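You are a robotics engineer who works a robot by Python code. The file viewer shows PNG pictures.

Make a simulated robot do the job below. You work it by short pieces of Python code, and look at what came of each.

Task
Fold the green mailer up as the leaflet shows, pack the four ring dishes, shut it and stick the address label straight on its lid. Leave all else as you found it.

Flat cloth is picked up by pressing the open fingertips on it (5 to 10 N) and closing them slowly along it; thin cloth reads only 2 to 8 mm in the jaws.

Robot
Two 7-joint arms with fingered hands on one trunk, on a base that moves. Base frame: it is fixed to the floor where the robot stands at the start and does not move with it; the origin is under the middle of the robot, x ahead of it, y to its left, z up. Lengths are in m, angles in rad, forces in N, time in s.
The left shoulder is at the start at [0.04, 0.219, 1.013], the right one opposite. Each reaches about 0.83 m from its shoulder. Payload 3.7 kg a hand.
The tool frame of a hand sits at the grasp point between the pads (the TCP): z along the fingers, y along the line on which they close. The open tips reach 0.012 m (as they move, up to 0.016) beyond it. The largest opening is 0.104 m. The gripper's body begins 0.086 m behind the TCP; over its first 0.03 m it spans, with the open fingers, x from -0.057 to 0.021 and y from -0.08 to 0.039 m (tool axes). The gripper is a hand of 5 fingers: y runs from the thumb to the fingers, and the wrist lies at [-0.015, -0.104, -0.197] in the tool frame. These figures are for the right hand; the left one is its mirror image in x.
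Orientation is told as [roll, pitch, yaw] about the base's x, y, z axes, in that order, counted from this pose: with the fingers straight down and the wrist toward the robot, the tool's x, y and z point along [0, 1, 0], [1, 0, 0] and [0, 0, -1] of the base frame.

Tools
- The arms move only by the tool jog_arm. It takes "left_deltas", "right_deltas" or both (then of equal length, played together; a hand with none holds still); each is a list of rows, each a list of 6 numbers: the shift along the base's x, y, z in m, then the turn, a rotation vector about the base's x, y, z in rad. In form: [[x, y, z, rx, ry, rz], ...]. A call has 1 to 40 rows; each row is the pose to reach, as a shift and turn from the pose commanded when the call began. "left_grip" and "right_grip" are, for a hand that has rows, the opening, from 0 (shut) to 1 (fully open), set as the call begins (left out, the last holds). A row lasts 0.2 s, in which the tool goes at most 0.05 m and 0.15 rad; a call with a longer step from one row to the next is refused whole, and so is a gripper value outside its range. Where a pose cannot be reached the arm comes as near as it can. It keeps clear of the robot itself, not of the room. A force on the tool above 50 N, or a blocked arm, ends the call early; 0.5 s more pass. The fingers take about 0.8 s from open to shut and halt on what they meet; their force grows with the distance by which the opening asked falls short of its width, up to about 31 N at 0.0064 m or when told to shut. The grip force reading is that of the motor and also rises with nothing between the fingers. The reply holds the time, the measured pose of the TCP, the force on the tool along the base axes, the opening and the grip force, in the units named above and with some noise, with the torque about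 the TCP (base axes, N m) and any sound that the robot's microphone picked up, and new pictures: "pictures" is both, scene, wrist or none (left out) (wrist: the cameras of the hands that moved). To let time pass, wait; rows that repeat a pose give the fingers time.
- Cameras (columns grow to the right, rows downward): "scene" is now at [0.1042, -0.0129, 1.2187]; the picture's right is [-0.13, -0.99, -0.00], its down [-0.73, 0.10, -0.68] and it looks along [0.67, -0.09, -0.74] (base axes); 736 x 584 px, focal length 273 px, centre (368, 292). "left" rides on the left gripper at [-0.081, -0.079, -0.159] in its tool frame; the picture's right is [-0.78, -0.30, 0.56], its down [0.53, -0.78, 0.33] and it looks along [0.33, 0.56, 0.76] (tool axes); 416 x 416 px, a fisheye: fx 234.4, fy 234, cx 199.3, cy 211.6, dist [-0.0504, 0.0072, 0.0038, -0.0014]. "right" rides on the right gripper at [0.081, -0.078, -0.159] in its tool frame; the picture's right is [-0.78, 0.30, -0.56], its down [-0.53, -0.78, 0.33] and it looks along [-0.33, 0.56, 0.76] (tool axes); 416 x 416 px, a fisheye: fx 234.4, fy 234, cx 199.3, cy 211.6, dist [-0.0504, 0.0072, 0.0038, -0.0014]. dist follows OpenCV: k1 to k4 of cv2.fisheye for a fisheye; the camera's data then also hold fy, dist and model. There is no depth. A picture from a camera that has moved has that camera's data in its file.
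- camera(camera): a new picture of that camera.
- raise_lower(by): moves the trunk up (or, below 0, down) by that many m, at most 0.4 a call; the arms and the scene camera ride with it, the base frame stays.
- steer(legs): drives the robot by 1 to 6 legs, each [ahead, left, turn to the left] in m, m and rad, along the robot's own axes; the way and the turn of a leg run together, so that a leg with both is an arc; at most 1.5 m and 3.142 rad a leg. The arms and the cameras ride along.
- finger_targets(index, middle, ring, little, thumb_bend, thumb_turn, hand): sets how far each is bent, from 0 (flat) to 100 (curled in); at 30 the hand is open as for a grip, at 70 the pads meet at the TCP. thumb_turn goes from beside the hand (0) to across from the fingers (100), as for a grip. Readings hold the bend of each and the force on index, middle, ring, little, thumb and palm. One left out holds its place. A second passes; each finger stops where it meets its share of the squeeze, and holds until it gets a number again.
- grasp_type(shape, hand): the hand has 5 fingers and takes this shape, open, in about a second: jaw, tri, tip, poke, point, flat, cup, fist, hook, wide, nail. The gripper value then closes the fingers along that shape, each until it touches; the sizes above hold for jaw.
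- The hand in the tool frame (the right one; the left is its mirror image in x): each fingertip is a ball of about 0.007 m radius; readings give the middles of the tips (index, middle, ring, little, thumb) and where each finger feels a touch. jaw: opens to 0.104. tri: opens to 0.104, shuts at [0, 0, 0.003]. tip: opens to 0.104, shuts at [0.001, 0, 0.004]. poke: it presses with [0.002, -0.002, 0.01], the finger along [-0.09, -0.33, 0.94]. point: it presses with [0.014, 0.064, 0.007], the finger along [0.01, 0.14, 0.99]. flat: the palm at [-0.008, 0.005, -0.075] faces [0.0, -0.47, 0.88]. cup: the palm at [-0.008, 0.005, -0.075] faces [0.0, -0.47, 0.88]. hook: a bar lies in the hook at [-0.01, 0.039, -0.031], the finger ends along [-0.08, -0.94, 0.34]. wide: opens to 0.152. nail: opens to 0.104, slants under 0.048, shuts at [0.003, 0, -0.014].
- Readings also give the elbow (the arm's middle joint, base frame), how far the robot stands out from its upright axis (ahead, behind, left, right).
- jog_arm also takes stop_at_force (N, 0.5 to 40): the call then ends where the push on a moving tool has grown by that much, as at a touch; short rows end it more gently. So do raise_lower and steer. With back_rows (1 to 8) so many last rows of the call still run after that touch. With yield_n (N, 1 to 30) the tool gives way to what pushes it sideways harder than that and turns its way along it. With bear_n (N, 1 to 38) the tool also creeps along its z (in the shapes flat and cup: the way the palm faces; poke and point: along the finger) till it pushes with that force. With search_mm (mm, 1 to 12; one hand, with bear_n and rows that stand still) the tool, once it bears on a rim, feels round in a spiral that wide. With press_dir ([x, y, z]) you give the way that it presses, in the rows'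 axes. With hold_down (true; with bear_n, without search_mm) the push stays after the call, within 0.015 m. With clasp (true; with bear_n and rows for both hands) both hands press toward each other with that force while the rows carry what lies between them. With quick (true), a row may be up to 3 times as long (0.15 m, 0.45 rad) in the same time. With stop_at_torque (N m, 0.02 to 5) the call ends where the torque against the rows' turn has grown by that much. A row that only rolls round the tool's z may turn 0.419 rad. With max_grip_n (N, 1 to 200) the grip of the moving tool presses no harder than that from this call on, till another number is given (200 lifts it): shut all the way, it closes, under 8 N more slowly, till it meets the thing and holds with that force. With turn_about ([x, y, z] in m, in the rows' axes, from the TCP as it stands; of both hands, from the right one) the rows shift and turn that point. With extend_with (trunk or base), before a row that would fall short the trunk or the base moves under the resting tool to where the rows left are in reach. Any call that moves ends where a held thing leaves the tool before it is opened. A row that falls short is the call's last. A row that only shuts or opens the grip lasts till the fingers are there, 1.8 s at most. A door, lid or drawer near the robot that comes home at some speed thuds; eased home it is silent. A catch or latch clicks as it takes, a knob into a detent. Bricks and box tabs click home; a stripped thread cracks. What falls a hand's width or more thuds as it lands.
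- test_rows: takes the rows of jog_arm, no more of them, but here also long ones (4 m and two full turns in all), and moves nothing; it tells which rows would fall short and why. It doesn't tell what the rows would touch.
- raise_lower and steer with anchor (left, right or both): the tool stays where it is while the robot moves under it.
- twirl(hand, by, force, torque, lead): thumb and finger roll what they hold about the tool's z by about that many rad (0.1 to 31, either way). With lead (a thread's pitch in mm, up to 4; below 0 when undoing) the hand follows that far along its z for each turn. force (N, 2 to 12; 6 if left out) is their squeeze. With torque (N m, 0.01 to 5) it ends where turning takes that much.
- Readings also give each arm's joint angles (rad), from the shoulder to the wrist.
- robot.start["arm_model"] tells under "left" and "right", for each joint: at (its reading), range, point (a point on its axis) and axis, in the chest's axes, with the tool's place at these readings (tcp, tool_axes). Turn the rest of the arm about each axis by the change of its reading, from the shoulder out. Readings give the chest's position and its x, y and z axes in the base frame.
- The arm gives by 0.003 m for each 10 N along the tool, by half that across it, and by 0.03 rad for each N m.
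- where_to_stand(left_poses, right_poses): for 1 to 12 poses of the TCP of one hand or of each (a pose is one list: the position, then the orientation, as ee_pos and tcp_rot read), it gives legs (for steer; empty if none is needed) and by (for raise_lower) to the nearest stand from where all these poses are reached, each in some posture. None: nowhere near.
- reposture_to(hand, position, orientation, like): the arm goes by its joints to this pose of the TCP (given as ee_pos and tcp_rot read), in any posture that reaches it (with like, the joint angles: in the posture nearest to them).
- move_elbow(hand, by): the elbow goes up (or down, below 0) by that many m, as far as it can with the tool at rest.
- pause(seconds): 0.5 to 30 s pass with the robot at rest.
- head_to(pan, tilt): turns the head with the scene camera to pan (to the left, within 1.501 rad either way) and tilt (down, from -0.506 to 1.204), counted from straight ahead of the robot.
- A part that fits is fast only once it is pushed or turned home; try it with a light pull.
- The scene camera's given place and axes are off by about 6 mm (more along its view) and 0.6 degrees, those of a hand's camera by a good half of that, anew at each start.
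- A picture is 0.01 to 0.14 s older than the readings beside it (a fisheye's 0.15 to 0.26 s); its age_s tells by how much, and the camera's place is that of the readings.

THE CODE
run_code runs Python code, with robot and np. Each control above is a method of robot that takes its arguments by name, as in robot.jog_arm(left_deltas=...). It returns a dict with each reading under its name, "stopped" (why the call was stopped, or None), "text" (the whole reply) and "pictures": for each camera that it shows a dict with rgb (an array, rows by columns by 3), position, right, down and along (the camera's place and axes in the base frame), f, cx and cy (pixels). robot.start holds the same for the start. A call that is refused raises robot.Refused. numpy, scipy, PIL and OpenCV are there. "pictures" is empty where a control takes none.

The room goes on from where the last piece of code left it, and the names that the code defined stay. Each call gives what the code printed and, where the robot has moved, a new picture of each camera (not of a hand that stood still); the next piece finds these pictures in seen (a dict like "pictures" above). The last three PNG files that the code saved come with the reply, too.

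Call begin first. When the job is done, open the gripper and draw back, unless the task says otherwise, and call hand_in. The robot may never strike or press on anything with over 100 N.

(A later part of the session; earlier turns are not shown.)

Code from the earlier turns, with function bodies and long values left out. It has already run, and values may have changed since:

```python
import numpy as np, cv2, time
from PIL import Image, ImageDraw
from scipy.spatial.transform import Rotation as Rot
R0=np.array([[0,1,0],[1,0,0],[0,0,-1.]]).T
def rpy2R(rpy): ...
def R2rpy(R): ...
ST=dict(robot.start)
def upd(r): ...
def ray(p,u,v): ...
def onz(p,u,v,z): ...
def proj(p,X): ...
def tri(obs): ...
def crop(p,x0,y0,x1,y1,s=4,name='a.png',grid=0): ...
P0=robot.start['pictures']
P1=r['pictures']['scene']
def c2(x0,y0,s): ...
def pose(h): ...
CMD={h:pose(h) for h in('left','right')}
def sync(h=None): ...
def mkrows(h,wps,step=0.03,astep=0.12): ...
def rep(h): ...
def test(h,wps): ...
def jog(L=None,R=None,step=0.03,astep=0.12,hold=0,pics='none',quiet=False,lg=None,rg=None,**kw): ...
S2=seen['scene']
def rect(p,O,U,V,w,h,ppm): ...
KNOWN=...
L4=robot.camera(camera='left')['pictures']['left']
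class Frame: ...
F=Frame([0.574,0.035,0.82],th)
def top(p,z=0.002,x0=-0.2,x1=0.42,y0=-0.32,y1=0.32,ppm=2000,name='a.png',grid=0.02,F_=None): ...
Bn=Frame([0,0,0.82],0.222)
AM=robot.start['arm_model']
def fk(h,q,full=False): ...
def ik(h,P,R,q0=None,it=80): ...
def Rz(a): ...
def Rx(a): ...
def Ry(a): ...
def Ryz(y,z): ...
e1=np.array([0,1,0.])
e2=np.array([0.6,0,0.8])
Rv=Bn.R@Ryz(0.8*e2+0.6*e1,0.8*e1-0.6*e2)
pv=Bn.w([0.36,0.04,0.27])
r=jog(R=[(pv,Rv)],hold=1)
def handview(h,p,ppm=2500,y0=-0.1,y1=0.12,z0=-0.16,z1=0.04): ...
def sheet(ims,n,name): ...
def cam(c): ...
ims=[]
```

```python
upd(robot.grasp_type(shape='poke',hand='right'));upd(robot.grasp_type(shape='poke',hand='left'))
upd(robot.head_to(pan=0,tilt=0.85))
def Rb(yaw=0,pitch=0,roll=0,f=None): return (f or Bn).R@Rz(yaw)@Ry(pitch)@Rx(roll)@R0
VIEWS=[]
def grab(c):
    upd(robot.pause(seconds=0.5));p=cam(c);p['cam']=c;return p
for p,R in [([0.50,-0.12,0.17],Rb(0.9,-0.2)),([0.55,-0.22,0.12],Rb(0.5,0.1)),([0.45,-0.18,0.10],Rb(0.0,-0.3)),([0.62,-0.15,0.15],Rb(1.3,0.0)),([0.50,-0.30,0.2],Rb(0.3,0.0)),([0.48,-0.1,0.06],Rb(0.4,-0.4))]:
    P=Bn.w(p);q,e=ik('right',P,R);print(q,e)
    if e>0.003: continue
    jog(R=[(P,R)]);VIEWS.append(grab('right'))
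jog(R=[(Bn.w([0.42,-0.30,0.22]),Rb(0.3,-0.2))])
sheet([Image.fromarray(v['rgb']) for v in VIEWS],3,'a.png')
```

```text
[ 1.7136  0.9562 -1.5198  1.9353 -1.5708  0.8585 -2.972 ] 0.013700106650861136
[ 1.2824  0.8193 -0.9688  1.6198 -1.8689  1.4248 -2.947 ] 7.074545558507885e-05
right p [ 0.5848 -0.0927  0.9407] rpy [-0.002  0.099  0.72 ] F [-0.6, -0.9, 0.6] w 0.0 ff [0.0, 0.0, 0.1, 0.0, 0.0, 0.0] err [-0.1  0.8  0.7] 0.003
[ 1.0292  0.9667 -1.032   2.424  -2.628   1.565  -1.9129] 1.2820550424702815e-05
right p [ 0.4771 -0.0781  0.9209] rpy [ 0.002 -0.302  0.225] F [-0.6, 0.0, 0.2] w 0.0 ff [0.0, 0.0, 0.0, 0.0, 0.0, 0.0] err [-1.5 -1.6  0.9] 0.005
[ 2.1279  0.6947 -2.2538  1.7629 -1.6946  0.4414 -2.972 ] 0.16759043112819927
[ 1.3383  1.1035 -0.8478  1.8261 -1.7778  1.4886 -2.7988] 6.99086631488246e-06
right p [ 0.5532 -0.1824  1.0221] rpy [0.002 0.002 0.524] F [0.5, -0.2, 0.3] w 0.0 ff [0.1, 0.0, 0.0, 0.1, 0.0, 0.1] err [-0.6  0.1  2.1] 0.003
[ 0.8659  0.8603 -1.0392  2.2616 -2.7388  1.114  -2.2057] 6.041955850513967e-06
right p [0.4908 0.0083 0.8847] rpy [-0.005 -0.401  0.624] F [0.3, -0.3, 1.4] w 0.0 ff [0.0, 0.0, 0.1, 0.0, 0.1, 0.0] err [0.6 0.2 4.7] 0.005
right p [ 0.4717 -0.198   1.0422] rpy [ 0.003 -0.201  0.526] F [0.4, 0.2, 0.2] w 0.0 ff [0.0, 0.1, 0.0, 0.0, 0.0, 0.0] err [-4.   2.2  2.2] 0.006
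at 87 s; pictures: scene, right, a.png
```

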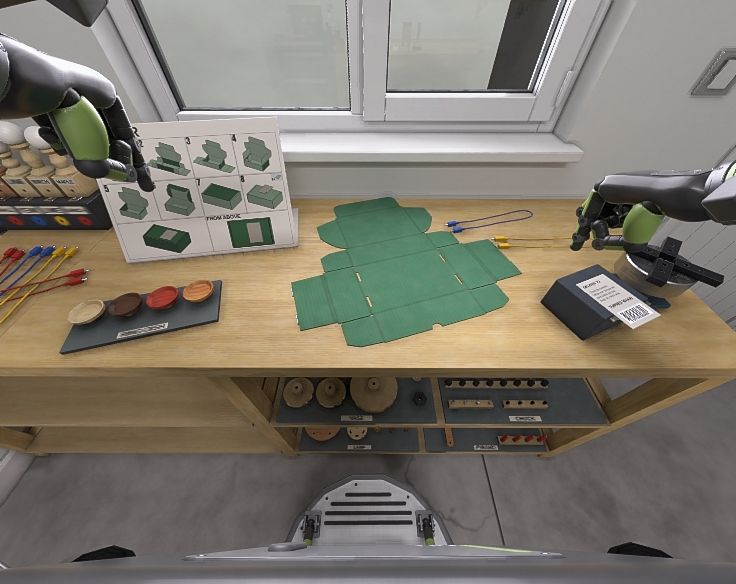

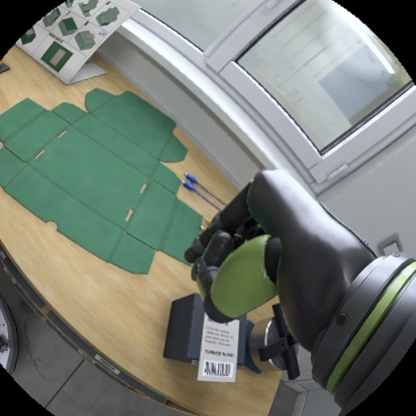

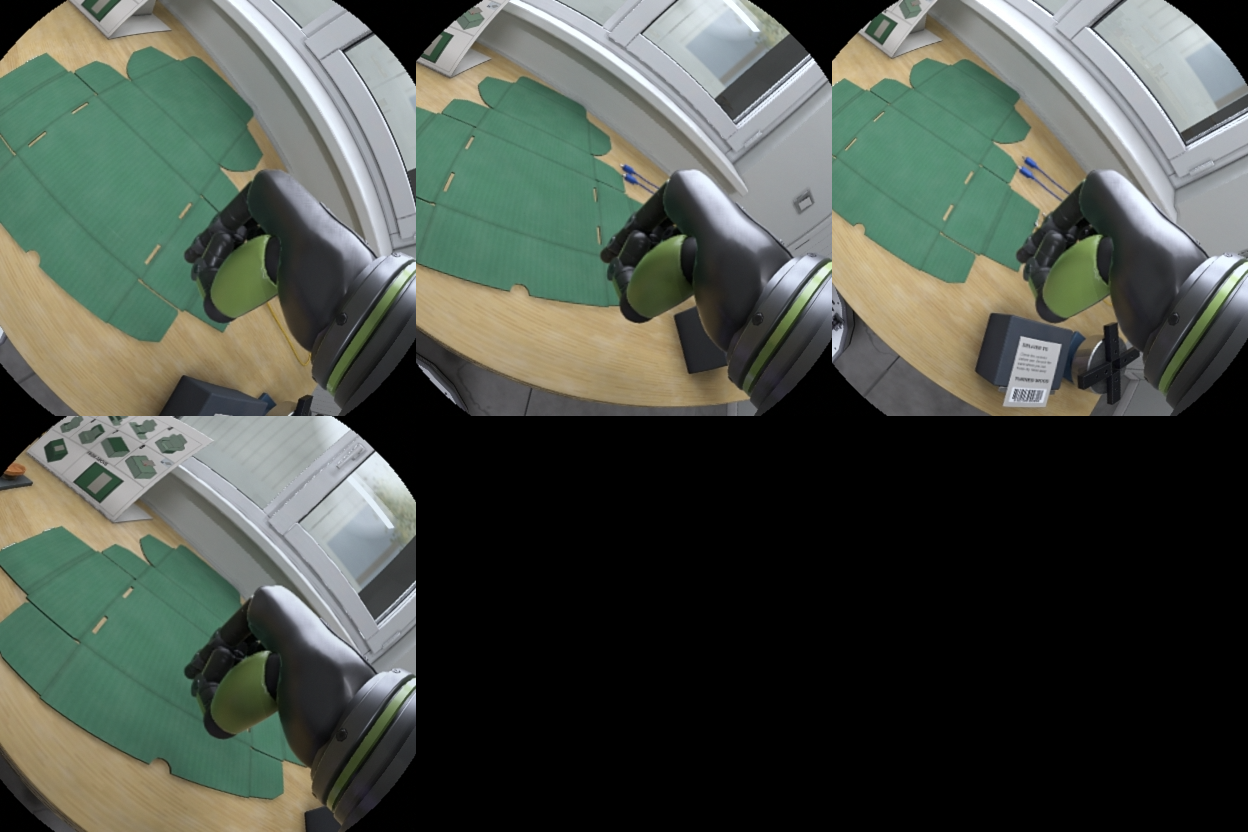

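```python
VIEWS.append(grab('right'));VIEWS.append(grab('scene'))
n0=len(VIEWS)
for p,R in [([0.46,0.12,0.2],Rb(-0.3,0.0)),([0.55,0.02,0.12],Rb(-0.5,0.1)),([0.45,0.0,0.10],Rb(0.2,-0.3)),([0.56,0.05,0.08],Rb(0.3,0.1)),([0.48,-0.02,0.06],Rb(-0.4,-0.4))]:
    P=Bn.w(p);q,e=ik('left',P,R);print(q,e)
    if e>0.003: continue
    jog(L=[(P,R)]);VIEWS.append(grab('left'))
sheet([Image.fromarray(v['rgb']) for v in VIEWS[n0:]],3,'a.png')
def tipw(h,i=0):
    P,R=pose(h);return P+R@np.array(ST[h+'_fingertips'][i])
TIP={'left':np.array([-0.002,-0.001,0.003]),'right':np.array([0.002,-0.001,0.003])}
def at(h,X,R,off=None): return (np.asarray(X,float)-R@(TIP[h] if off is None else np.asarray(off,float)),R)
def J(h,wps,**kw):
    g=kw.pop('g',None)
    return jog(**{'L' if h=='left' else 'R':wps},**({('lg' if h=='left' else 'rg'):g} if g is not None else {}),**kw)
Rp=Rb(-0.3,-0.2)
for lp in ([-0.19,0.06],[-0.03,0.06]):
    J('left',[at('left',F.w([*lp,0.025]),Rp)],quiet=True)
    J('left',[at('left',F.w([*lp,-0.003]),Rp)],step=0.001,stop_at_force=1.5)
    upd(robot.pause(seconds=0.6));print('touch',F.l(tipw('left')),ST['left_mean force'] if 'left_mean force' in ST else '',ST['left_contact_force'],ST['left_finger forces'],ST['left_fingertips'][0])
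    print([l for l in ST['text'].split('\n') if 'touch' in l])
    J('left',[at('left',F.w([*lp,0.03]),Rp)],quiet=True)
```

```text
[ 1.9814  0.793  -1.6237  2.0349 -1.7387  1.2852 -2.1411] 5.8269888612506095e-06
left p [0.4225 0.2213 1.021 ] rpy [ 0.005  0.003 -0.081] F [0.7, 0.0, 0.6] w 0.0 ff [0.1, 0.0, 0.0, 0.0, 0.0, 0.0] err [0.2 3.  1. ] 0.007
[ 1.7662  0.3976 -1.6737  1.5151 -1.7234  1.1146 -2.459 ] 7.399860145726297e-06
left p [0.5332 0.1375 0.9415] rpy [ 0.003  0.101 -0.28 ] F [0.9, 0.4, -0.9] w 0.0 ff [0.0, 0.0, 0.0, 0.0, 0.1, 0.0] err [ 1.1 -3.1  1.5] 0.004
[ 1.7718  0.1868 -1.799   2.0728 -2.314   1.7817 -1.072 ] 5.445410096715684e-05
left p [0.4378 0.0987 0.9199] rpy [-0.001 -0.304  0.425] F [0.2, -0.8, -0.1] w 0.0 ff [0.1, 0.0, 0.0, 0.1, 0.1, 0.0] err [-1.2 -0.4 -0.1] 0.005
[ 1.7293  0.3144 -1.7394  1.5098 -1.9613  1.4254 -1.6008] 3.688230394002487e-05
left p [0.5344 0.1719 0.9016] rpy [-0.004  0.104  0.521] F [-0.7, -0.5, -0.7] w 0.0 ff [0.0, 0.0, 0.0, 0.0, 0.0, 0.0] err [-0.8 -0.2  1.6] 0.006
[ 1.6432  0.4529 -1.8982  2.1144 -2.7829  1.1647 -1.4646] 1.7040429319562586e-05
left p [0.4731 0.0877 0.8799] rpy [ 0.004 -0.395 -0.181] F [-0.2, 0.6, -0.6] w 0.0 ff [0.0, 0.0, 0.0, 0.0, 0.0, 0.0] err [ 0.5  1.5 -0.1] 0.006
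left p [ 0.379  -0.008   0.8291] rpy [ 0.001 -0.198 -0.081] F [-0.8, 0.7, 1.7] w 0.0 ff [1.4, 0.0, 0.0, 0.0, 0.1, 0.1] err [-1.4 -0.2  9. ] 0.004
STOP stopped in row 22 (left hand): the force on the tool changed by as much as was asked; the commanded pose now lies on the row's line, as far along as the tool got ['left_touch: [[-0.0051, 0.0044, 0.0115], -, -, -, -]', "stopped in row 22 (left hand): the force on the tool changed by as much as was asked; the commanded pose now lies on the row's line, as far along as the tool got"]
touch [-0.1896  0.0595  0.006 ] [0.15, -0.2, 0.67] [-0.1, 0.5, 0.3] [0.2, 0.0, 0.0, 0.0, 0.0, 0.1] [-0.0018, 0.0012, 0.0034]
[]
left p [0.5193 0.0739 0.8336] rpy [ 0.001 -0.198 -0.081] F [-0.1, -1.6, 1.6] w 0.0 ff [1.0, 0.1, 0.0, 0.0, 0.1, 0.0] err [ 1.1  0.5 13.5] 0.004
STOP stopped in row 18 (left hand): the force on the tool changed by as much as was asked; the commanded pose now lies on the row's line, as far along as the tool got ['left_touch: [[-0.0055, 0.004, 0.0115], -, -, -, -]', "stopped in row 18 (left hand): the force on the tool changed by as much as was asked; the commanded pose now lies on the row's line, as far along as the tool got"]
touch [-0.0271  0.0588  0.0105] [0.45, -0.21, 1.04] [0.8, 0.3, 1.0] [0.9, 0.0, 0.0, 0.0, 0.0, 0.0] [-0.0018, 0.0012, 0.0034]
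['left_touch: [[-0.005, 0.0034, 0.0113], -, -, -, -]']
at 114 s; pictures: scene, left, a.png
```

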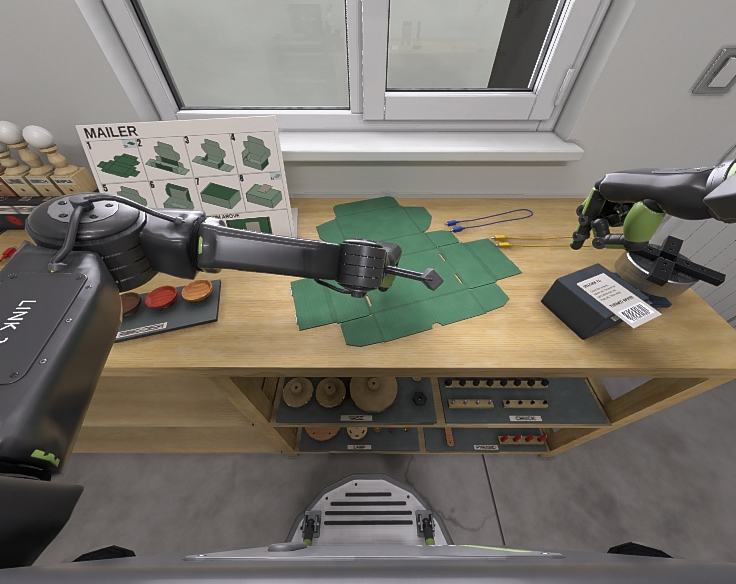

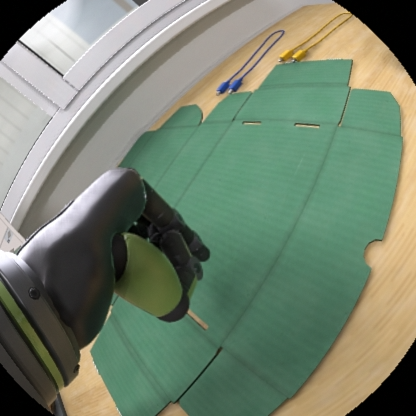

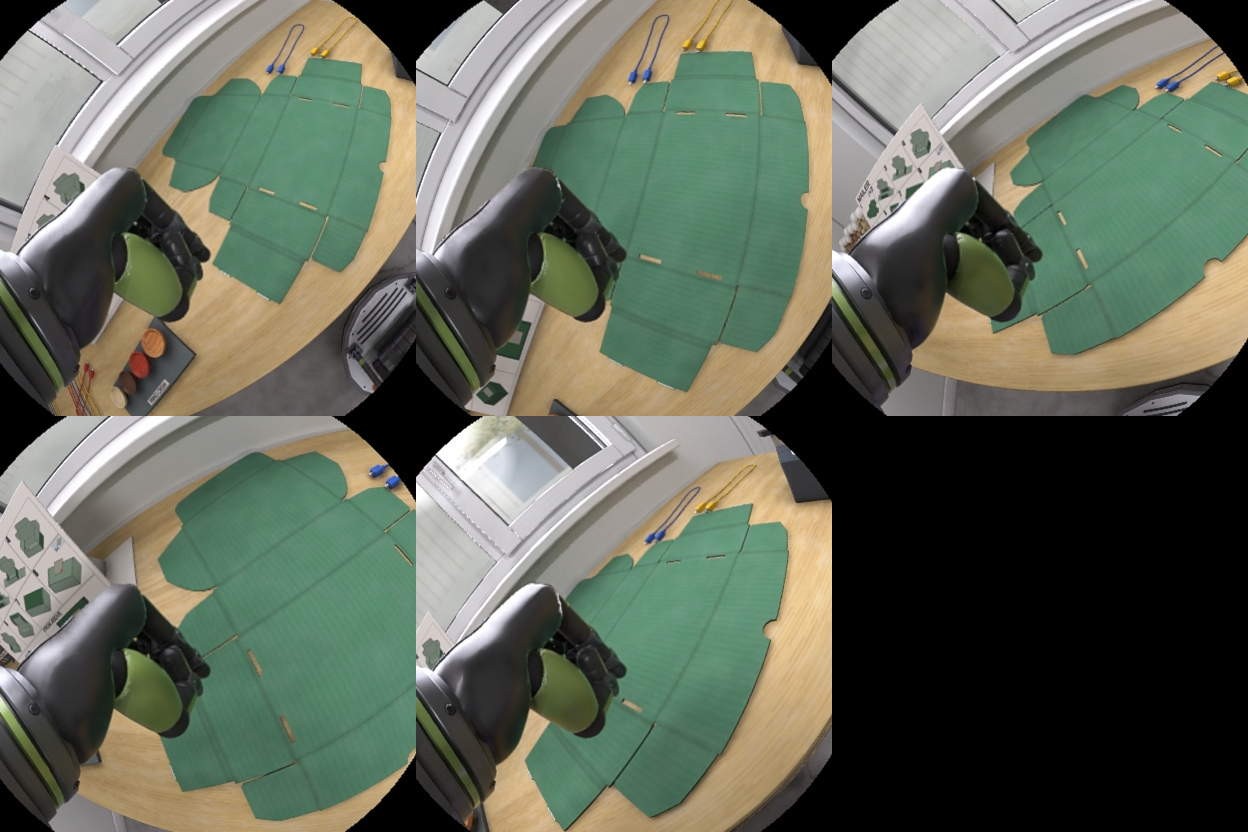

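```python
from scipy.optimize import least_squares
for c in('left','right','scene'):
    p=dict(P0[c]);p['cam']=c;VIEWS.append(p)
for p,c in((L4,'left'),(S2,'scene'),(P1,'scene')):
    p=dict(p);p['cam']=c;VIEWS.append(p)
FE={'sRb':(42,-113),'sRf':(-40,-113),'sLb':(42,113),'sLf':(-40,113),'notch':(-143,0),'RFf':(-70,-272),'RFb':(73,-272),'LFf':(-70,272),'LFb':(73,272),
'eFR':(-133,-189),'eFL':(-133,189),'eFR2':(-82,-190),'eFL2':(-82,190),'wR':(278,-174),'wL':(278,174),'vR':(156,-120),'vL':(156,120),'eBL':(134,189),'tR':(305,-108),'tL':(305,108)}
def patch(p,xy,r,z=0.002,ppm=2000):
    im=rect(p,F.w([xy[0]+r,xy[1]+r,z]),-F.R[:,1],-F.R[:,0],2*r+1e-6,2*r+1e-6,ppm).astype(np.float32)
    return cv2.GaussianBlur((im[...,0]-0.35*im[...,1])/(im.mean(2)+60)*100,(0,0),1.5)
def green(p,X):
    uv=proj(p,X);return uv
# reference: for each feature the most top-down hand view in which it's clear
def handmask(p,uv):
    if p['cam']=='scene': return False
    u,v=uv; u=u if p['cam']=='left' else 399-u
    if np.hypot(uv[0]-199,uv[1]-211)>225 or min(uv)<8 or max(uv)>408: return True
    poly=np.array([[0,230],[120,150],[160,160],[245,250],[245,345],[180,345],[110,330],[90,416],[0,416]],np.float32)
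    if p is VIEWS[-6] or p is VIEWS[-5]: poly=np.array([[0,230],[120,150],[205,180],[250,345],[180,345],[110,330],[90,416],[0,416]],np.float32)
    return cv2.pointPolygonTest(poly,(float(u),float(v)),False)>=0
OBS=[]
for k,xy in FE.items():
    xy=np.array(xy)/1000;X=F.w([*xy,0.002]);cand=[]
    for i,p in enumerate(VIEWS):
        uv=proj(p,X)
        if handmask(p,uv):continue
        d=X-p['position'];n=np.linalg.norm(d);cand.append((-d[2]/n,n,i))
    ref=max([c for c in cand if VIEWS[c[2]]['cam']!='scene'],key=lambda c:c[0]**2/c[1]**.5)[2]
    rr=0.022 if k[0]=='s' else 0.016
    T=patch(VIEWS[ref],xy,rr)
    for c in cand:
        if c[0]<0.45: continue
        I=patch(VIEWS[c[2]],xy,rr+0.016)
        M=cv2.matchTemplate(I,T,cv2.TM_CCOEFF_NORMED);_,mx,_,(a,b)=cv2.minMaxLoc(M)
        if mx<0.75 or min(a,b)<1 or max(a,b)>M.shape[0]-2: continue
        da=0.5*(M[b,a-1]-M[b,a+1])/(M[b,a-1]-2*M[b,a]+M[b,a+1]);db=0.5*(M[b-1,a]-M[b+1,a])/(M[b-1,a]-2*M[b,a]+M[b+1,a])
        o=np.array([xy[0]-(b+db-32)/2000,xy[1]-(a+da-32)/2000,0.002])
        OBS.append((k,c[2],proj(VIEWS[c[2]],F.w(o))))
print(len(OBS))
def corr(p,c):
    q=dict(p);M=np.stack([p['right'],p['down'],p['along']],1)
    q['position']=p['position']+M@c[:3];M=M@Rot.from_rotvec(c[3:]).as_matrix()
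    q['right'],q['down'],q['along']=M.T;return q
ks=list(FE);cams=['left','right','scene']
def res(x):
    C={c:x[6*i:6*i+6] for i,c in enumerate(cams)};Xs=x[18:18+3*len(ks)].reshape(-1,3);D=x[18+3*len(ks):].reshape(-1,6)
    V=[corr(p,C[p['cam']]+D[i]) for i,p in enumerate(VIEWS)]
    r=[(proj(V[i],Xs[ks.index(k)])-uv)/0.4 for k,i,uv in OBS]
    sc=np.array([.003]*3+[.006]*3)
    return np.r_[np.ravel(r),C['left']/sc,C['right']/sc,C['scene']/sc/1.7,(D/np.array([.0005]*3+[.0015]*3)).ravel(),(Xs[:4,2]-0.821)/0.001]
x0=np.r_[np.zeros(18),np.ravel([F.w([FE[k][0]/1000,FE[k][1]/1000,0.002]) for k in ks]),np.zeros(6*len(VIEWS))]
so=least_squares(res,x0,loss='soft_l1',x_scale=0.003,max_nfev=25)
CAL={c:so.x[6*i:6*i+6] for i,c in enumerate(cams)};print(CAL)
print('rms px',np.sqrt(np.mean(so.fun[:2*len(OBS)]**2))*.4,np.median(np.abs(so.fun[:2*len(OBS)]))*.4)
for k,X_ in zip(ks,so.x[18:18+3*len(ks)].reshape(-1,3)): print(k,np.round(F.l(X_)*1000,1),sum(o[0]==k for o in OBS))
```

```text
226
{'left': array([ 0.0019,  0.0004,  0.004 , -0.0041,  0.0087, -0.0029]), 'right': array([ 0.0019,  0.0011,  0.0032, -0.0022, -0.0041, -0.0034]), 'scene': array([-0.0019,  0.0035,  0.008 ,  0.0055,  0.0041,  0.0031])}
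rms px 0.15398514285724213 0.07267006554118183
sRb [  37.6 -112.7    1. ] 13
sRf [ -40.9 -114.2    0.9] 13
sLb [ 39.6 110.4   1.1] 13
sLf [-40.8 110.3   1.1] 15
notch [-143.4   -2.4    0.8] 14
RFf [ -72.7 -271.2    1.5] 8
RFb [  68.  -269.     2.3] 9
LFf [-71.2 268.1   1.5] 9
LFb [ 70.2 267.5   2.2] 10
eFR [-133.2 -192.1    2. ] 12
eFL [-137.   187.2    1.4] 10
eFR2 [ -82.7 -193.5    1.7] 11
eFL2 [-83.9 188.3   0.8] 11
wR [ 267.3 -171.3    2.2] 11
wL [271.7 171.4   2.5] 9
vR [ 149.9 -121.2    1.1] 15
vL [151.7 117.9   0.4] 12
eBL [130.9 185.7   2.1] 9
tR [ 293.8 -106.7    1.6] 12
tL [299.8 106.2   1.2] 10
at 114 s; pictures: none, as the robot has not moved
```

```python
def fix(p,c):
    q=corr(p,CAL[c]);q['cam']=c;return q
def cam(c): return fix(robot.camera(camera=c)['pictures'][c],c)
def grab(c):
    upd(robot.pause(seconds=0.5));return cam(c)
F.set(F.w([-0.001,-0.0015,-0.001]),F.th+0.004)
print(F.O,F.th);Bn.set([0,0,0.819],0.222)
VF=[fix(p,p['cam']) for p in VIEWS]
top(VF[7],z=0.003,x0=-0.17,x1=0.2,y0=-0.3,y1=0.3,ppm=2600,name='a.png')
top(VF[0],z=0.003,x0=-0.17,x1=0.39,y0=-0.22,y1=0.3,ppm=2200,name='b.png')
crop(VF[10],100,280,330,416,6,'c.png')
```

```text
[0.5739 0.0332 0.819 ] 0.5363254218582705
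at 114 s; pictures: a.png, b.png, c.png
```

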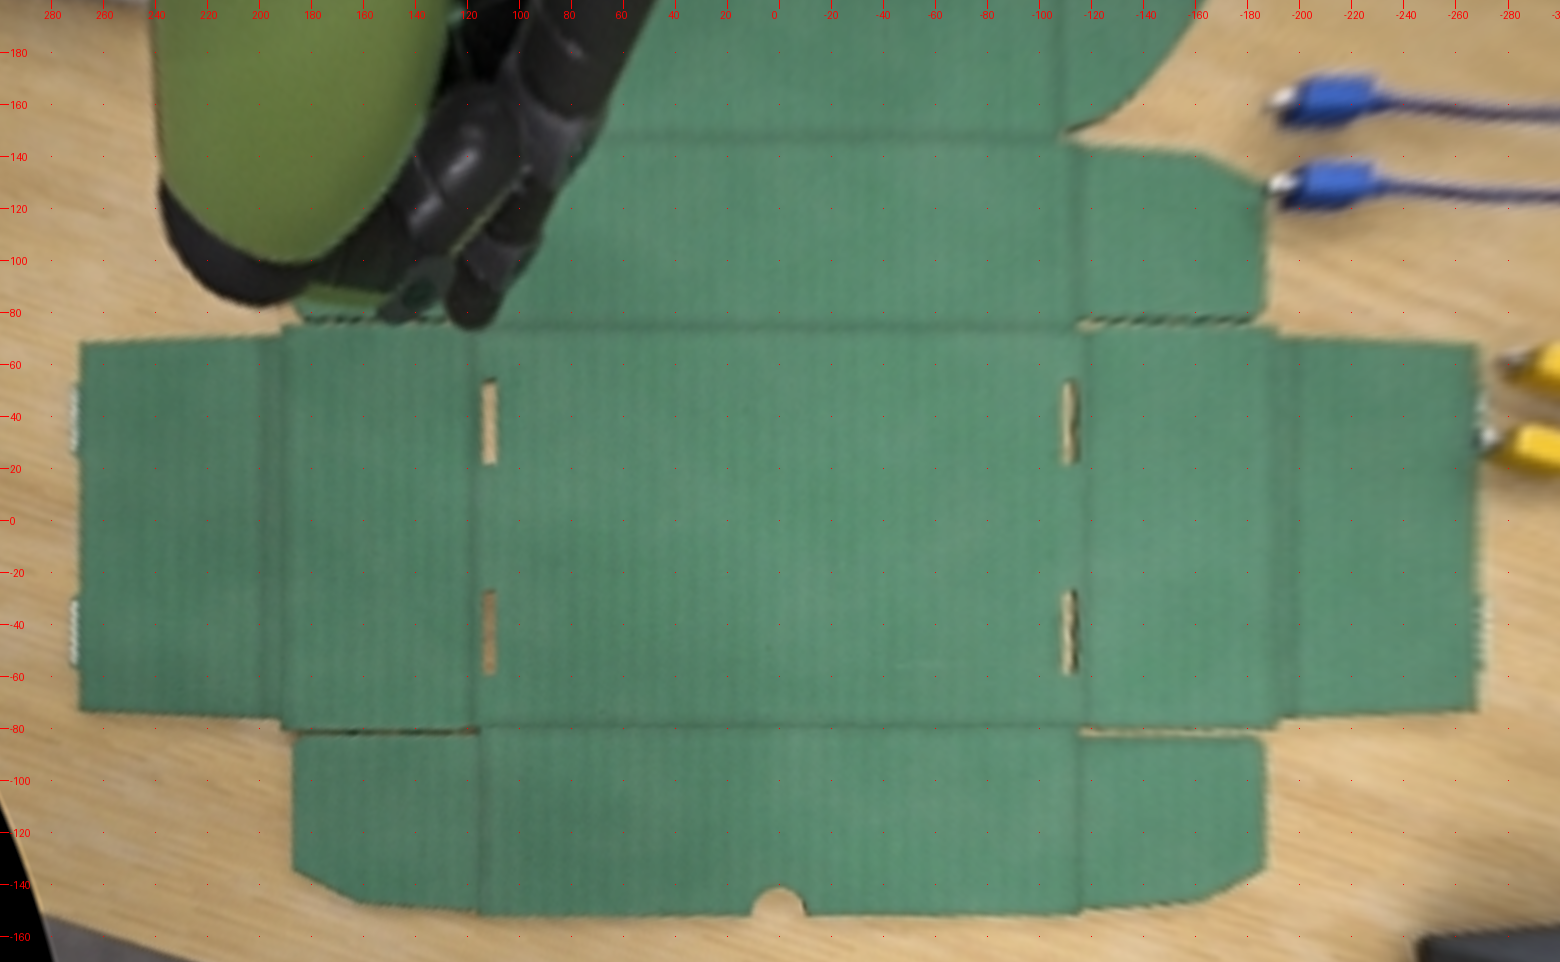

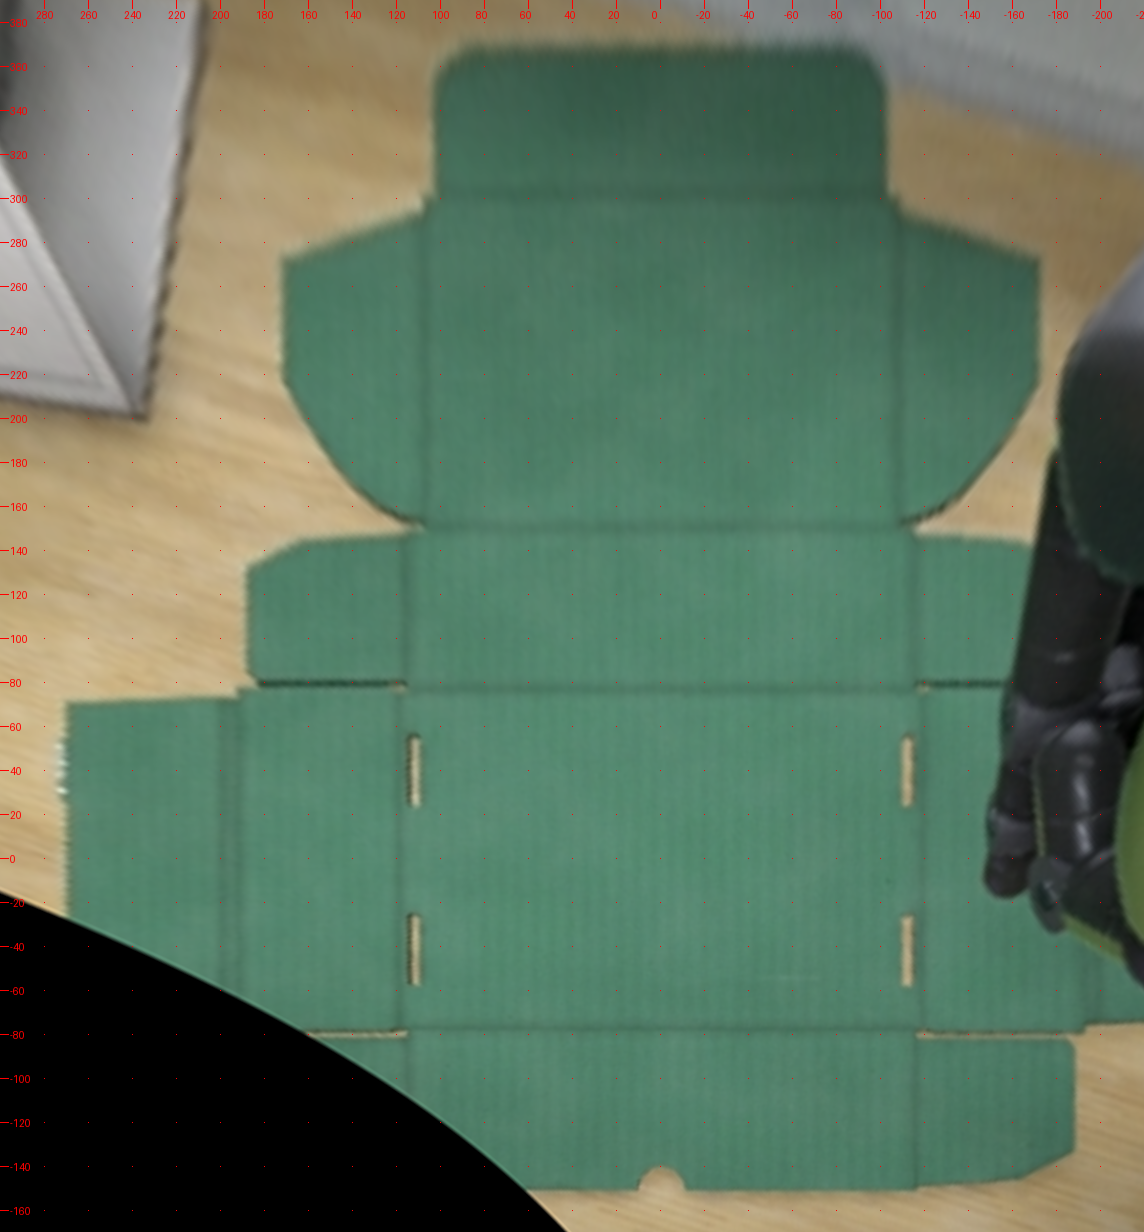

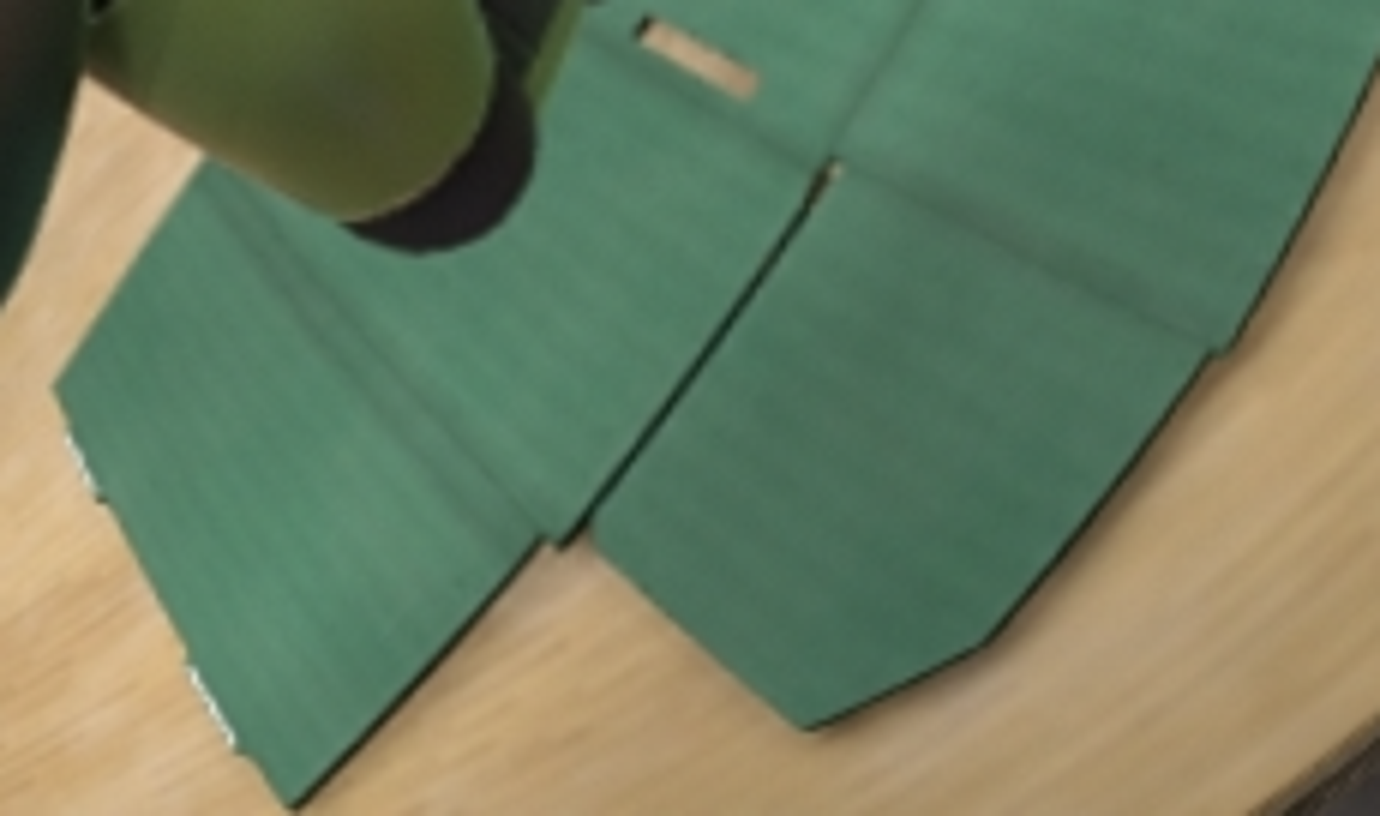

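```python
# hinge model (flat coords in mm): name:(parent, hinge point, axis, polygon)
def mir(P):return [(x,-y) for x,y in P]
PAN={'base':(None,None,None,[(-77,-118),(77,-118),(77,118),(-77,118)]),
'front':('base',(-77,0),(0,1,0),[(-77,-115.5),(-77,115.5),(-150,115.5),(-150,10),(-141,0),(-150,-10),(-150,-115.5)]),
'back':('base',(77,0),(0,-1,0),[(77,-115.5),(77,115.5),(151,115.5),(151,-115.5)]),
'lid':('back',(151,0),(0,-1,0),[(151,-108),(151,108),(301,108),(301,-108)]),
'tuck':('lid',(301,0),(0,-1,0),[(301,-103),(301,103),(352,103),(364,98),(369,86),(369,-86),(364,-98),(352,-103)])}
for s,n in((1,'L'),(-1,'R')):
    m=(lambda P:P) if s==1 else mir
    PAN['ef'+n]=('front',(0,115.5*s),(s,0,0),m([(-81,115.5),(-81,188),(-133,188),(-146,162),(-148,115.5)]))
    PAN['eb'+n]=('back',(0,115.5*s),(s,0,0),m([(81,115.5),(81,183),(86,188),(131,188),(145,162),(148,115.5)]))
    PAN['side'+n]=('base',(0,118*s),(s,0,0),m([(-78,118),(78,118),(78,191.5),(-78,191.5)]))
    PAN['strip'+n]=('side'+n,(0,191.5*s),(s,0,0),m([(-74,191.5),(74,191.5),(73.5,198.5),(-73.5,198.5)]))
    PAN['in'+n]=('strip'+n,(0,198.5*s),(s,0,0),m([(-73.5,198.5),(73.5,198.5),(70.5,269.5),(-70.5,269.5)]))
    PAN['wing'+n]=('lid',(0,108*s),(s,0,0),m([(152,108),(156,121),(166,136),(190,155),(218,172),(273,172),(294,108)]))
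ANG={k:0. for k in PAN}
def ptf(n,A):
    par,hp,ax,_=PAN[n]
    if par is None:return np.eye(3),np.zeros(3)
    R,t=ptf(par,A);h=np.array([*hp,1.])/1000;Ri=Rot.from_rotvec(np.array(ax,float)*np.radians(A.get(n,0))).as_matrix()
    return R@Ri,R@(h-Ri@h)+t
def ppt(n,xy,A=None,z=1.):
    R,t=ptf(n,ANG if A is None else A);return R@(np.array([*xy,z])/1000)+t
def overlay(p,A=None,box=None,s=3,name='a.png',only=None,pts=(),draw=True):
    A=ANG if A is None else A
    H,W=p['rgb'].shape[:2]
    if box is None: box=(0,0,W,H)
    im=Image.fromarray(p['rgb']).crop(box).resize((int((box[2]-box[0])*s),int((box[3]-box[1])*s)),Image.BICUBIC);d=ImageDraw.Draw(im)
    if draw:
      for n in (only or PAN):
        P=np.array([ppt(n,xy,A) for xy in PAN[n][3]])
        for a,b in zip(P,np.roll(P,-1,0)):
            L=np.linspace(a,b,max(2,int(np.linalg.norm(a-b)/0.004)));uv=(proj(p,F.w(L))+.5-box[:2])*s
            for u,v in uv:d.rectangle([u-.6,v-.6,u+.6,v+.6],fill=(255,0,255))
    for X in pts:
        u,v=(proj(p,X)+.5-box[:2])*s;d.ellipse([u-3,v-3,u+3,v+3],outline=(255,255,0))
    for x in range((box[0]//20+1)*20,box[2],20):
        X=(x-box[0]+.5)*s; d.line([X,0,X,6],fill=(255,0,0)); d.text((X+2,6),str(x),fill=(255,0,0))
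    for y in range((box[1]//20+1)*20,box[3],20):
        Y=(y-box[1]+.5)*s; d.line([0,Y,6,Y],fill=(255,0,0)); d.text((8,Y-5),str(y),fill=(255,0,0))
    if name:im.save(name)
    return im
KNOWN|={'left_touch','right_touch'}
J('left',[at('left',F.w([-0.0,0.15,0.06]),Rb(-0.4,-0.1))],quiet=True)
for h in('left','right'):upd(robot.grasp_type(shape='point',hand=h))
upd(robot.pause(seconds=0.8))
TIP={'left':np.array([-0.0131,0.0586,0.0038]),'right':np.array([0.0131,0.0586,0.0038])}
print(ST['left_fingertips'],ST['right_fingertips'])
RL=Rb(-0.4,-0.15);RR=Rb(0.4,-0.15)
jog(L=[at('left',F.w([0.03,0.14,0.025]),RL)],R=[at('right',F.w([0.03,-0.14,0.1]),RR),at('right',F.w([0.03,-0.14,0.025]),RR)],hold=1)
print(F.l(tipw('left')),F.l(tipw('right')))
overlay(cam('scene'),box=(240,160,580,380),s=4);
```

```text
[[-0.0137, 0.0634, -0.0004], [0.0101, -0.0076, -0.0585], [0.0256, -0.0097, -0.0616], [0.0368, -0.0097, -0.0657], [-0.0182, 0.0303, -0.0269]] [[0.014, 0.0618, 0.0008], [-0.0084, -0.0077, -0.0579], [-0.0255, -0.0104, -0.0623], [-0.037, -0.0103, -0.0672], [0.0178, 0.0311, -0.0265]]
left p [0.472  0.1921 0.8368] rpy [-0.006 -0.153 -0.171] F [-0.3, 0.2, -0.4] w 0.096 ff [0.0, 0.1, 0.1, 0.0, 0.0, 0.1] err [-0.9 -0.  -2.2] 0.009
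right p [ 0.6288 -0.1153  0.8416] rpy [ 0.003 -0.155  0.62 ] F [1.0, 0.2, -0.8] w 0.0 ff [0.0, 0.0, 0.0, 0.0, 0.1, 0.0] err [-2.5  1.3  2.6] 0.006
[0.0323 0.1376 0.0279] [ 0.0311 -0.1366  0.0314]
at 123 s; pictures: scene, right, left, a.png
```

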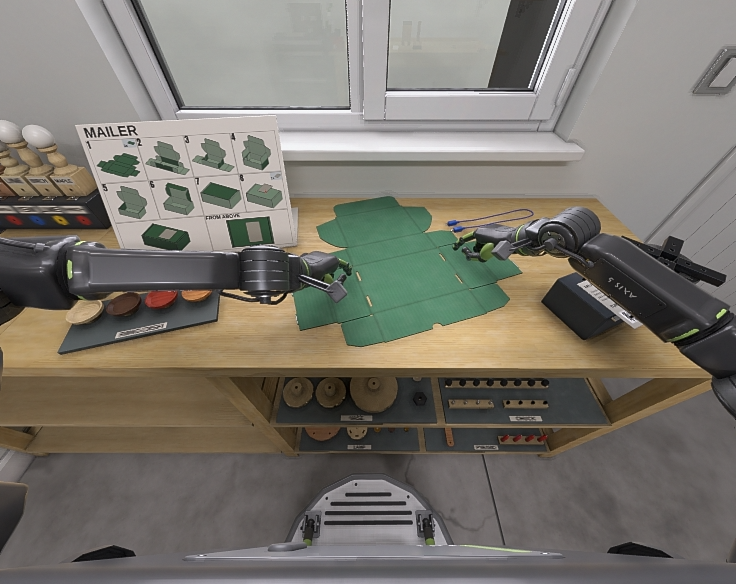

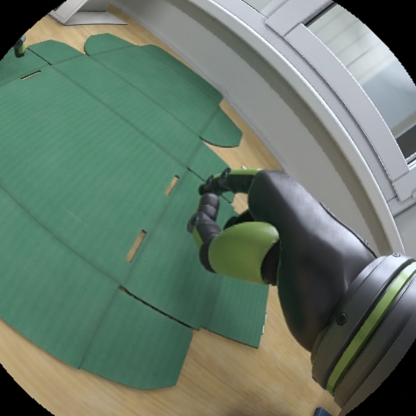

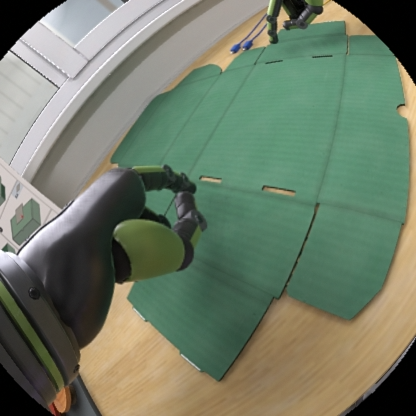

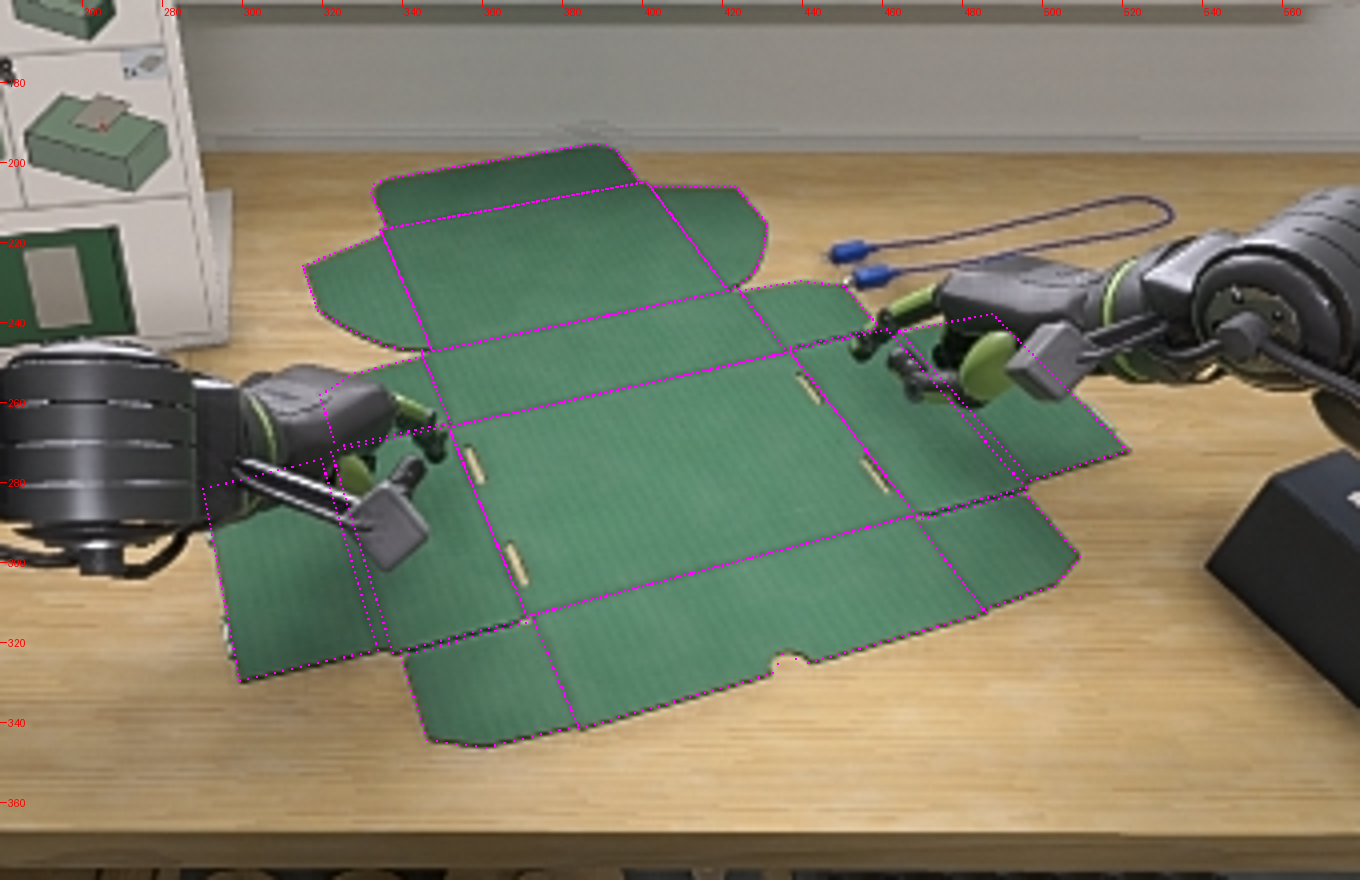

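```python
S=cam('scene')
for u,v in((250,367.3),(400,367.3),(570,367.3),(400,197.5)): print(Bn.l(onz(S,u,v,0.819)))
print(Bn.l(F.O),F.th-Bn.th)
def settip(h,i=0): TIP[h]=np.array(ST[h+'_fingertips'][i])
for h in('left','right'):settip(h)
for h,y,R in(('left',0.14,RL),('right',-0.14,RR)):
    J(h,[at(h,F.w([0.03,y,0.018]),R)],quiet=True)
    J(h,[at(h,F.w([0.03,y,0.0]),R)],step=0.001,stop_at_force=2,quiet=True)
    print(F.l(tipw(h)),ST.get(h+'_touch'),ST[h+'_finger forces'])
def dragrows(Fa,targets,hs=('left','right')):
    W={}
    for h in hs:
        p,R=CMD[h];tp=Fa.l(p+R@TIP[h]);W[h]=[at(h,Frame(O,th).w(tp),R) for O,th in targets]
    return W
O1=F.O+Bn.R@[-0.04,0.025,0]
W=dragrows(F,[(F.O+(O1-F.O)*k/8,F.th) for k in range(0,9)])
r=jog(L=W['left'],R=W['right'],bear_n=3,press_dir=[0,0,-1])
F.set(O1,F.th)
print(F.l(tipw('left')),F.l(tipw('right')),ST.get('left_touch'),ST.get('right_touch'))
overlay(cam('scene'),box=(240,160,580,400),s=4);
```

```text
[0.3354 0.2177 0.    ]
[ 0.3354 -0.0572  0.    ]
[ 0.3354 -0.369   0.    ]
[ 0.9339 -0.1039  0.    ]
[ 0.5671 -0.094   0.    ] 0.3143254218582705
STOP stopped in row 11 (left hand): the force on the tool changed by as much as was asked; the commanded pose now lies on the row's line, as far along as the tool got ["stopped in row 11 (left hand): the force on the tool changed by as much as was asked; the commanded pose now lies on the row's line, as far along as the tool got"]
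[0.0303 0.1402 0.0095] [[-0.014, 0.0623, 0.0055], None, None, None, None] [1.8, 0.1, 0.1, 0.0, 0.1, 0.1]
STOP stopped in row 17 (right hand): the force on the tool changed by as much as was asked; the commanded pose now lies on the row's line, as far along as the tool got ["stopped in row 17 (right hand): the force on the tool changed by as much as was asked; the commanded pose now lies on the row's line, as far along as the tool got"]
[ 0.0276 -0.1388  0.0097] [[0.0138, 0.0625, 0.0057], None, None, None, None] [1.3, 0.0, 0.0, 0.0, 0.0, 0.0]
left p [0.4247 0.2093 0.8177] rpy [-0.008 -0.159 -0.171] F [1.8, -0.9, 2.6] w 0.096 ff [3.2, 0.0, 0.0, 0.0, 0.1, 0.0] err [ 0.2  0.4 -0.5] 0.004
right p [ 0.5825 -0.1036  0.8179] rpy [ 0.005 -0.163  0.617] F [0.7, -0.8, 3.0] w 0.0 ff [3.1, 0.2, 0.0, 0.0, 0.0, 0.0] err [ 0.2 -0.1 -1.2] 0.007
[0.0302 0.1409 0.0094] [ 0.0278 -0.1391  0.0088] [[-0.0134, 0.0618, 0.0035], None, None, None, None] [[0.0134, 0.0622, 0.0049], None, None, None, None]
at 133 s; pictures: scene, right, left, a.png
```

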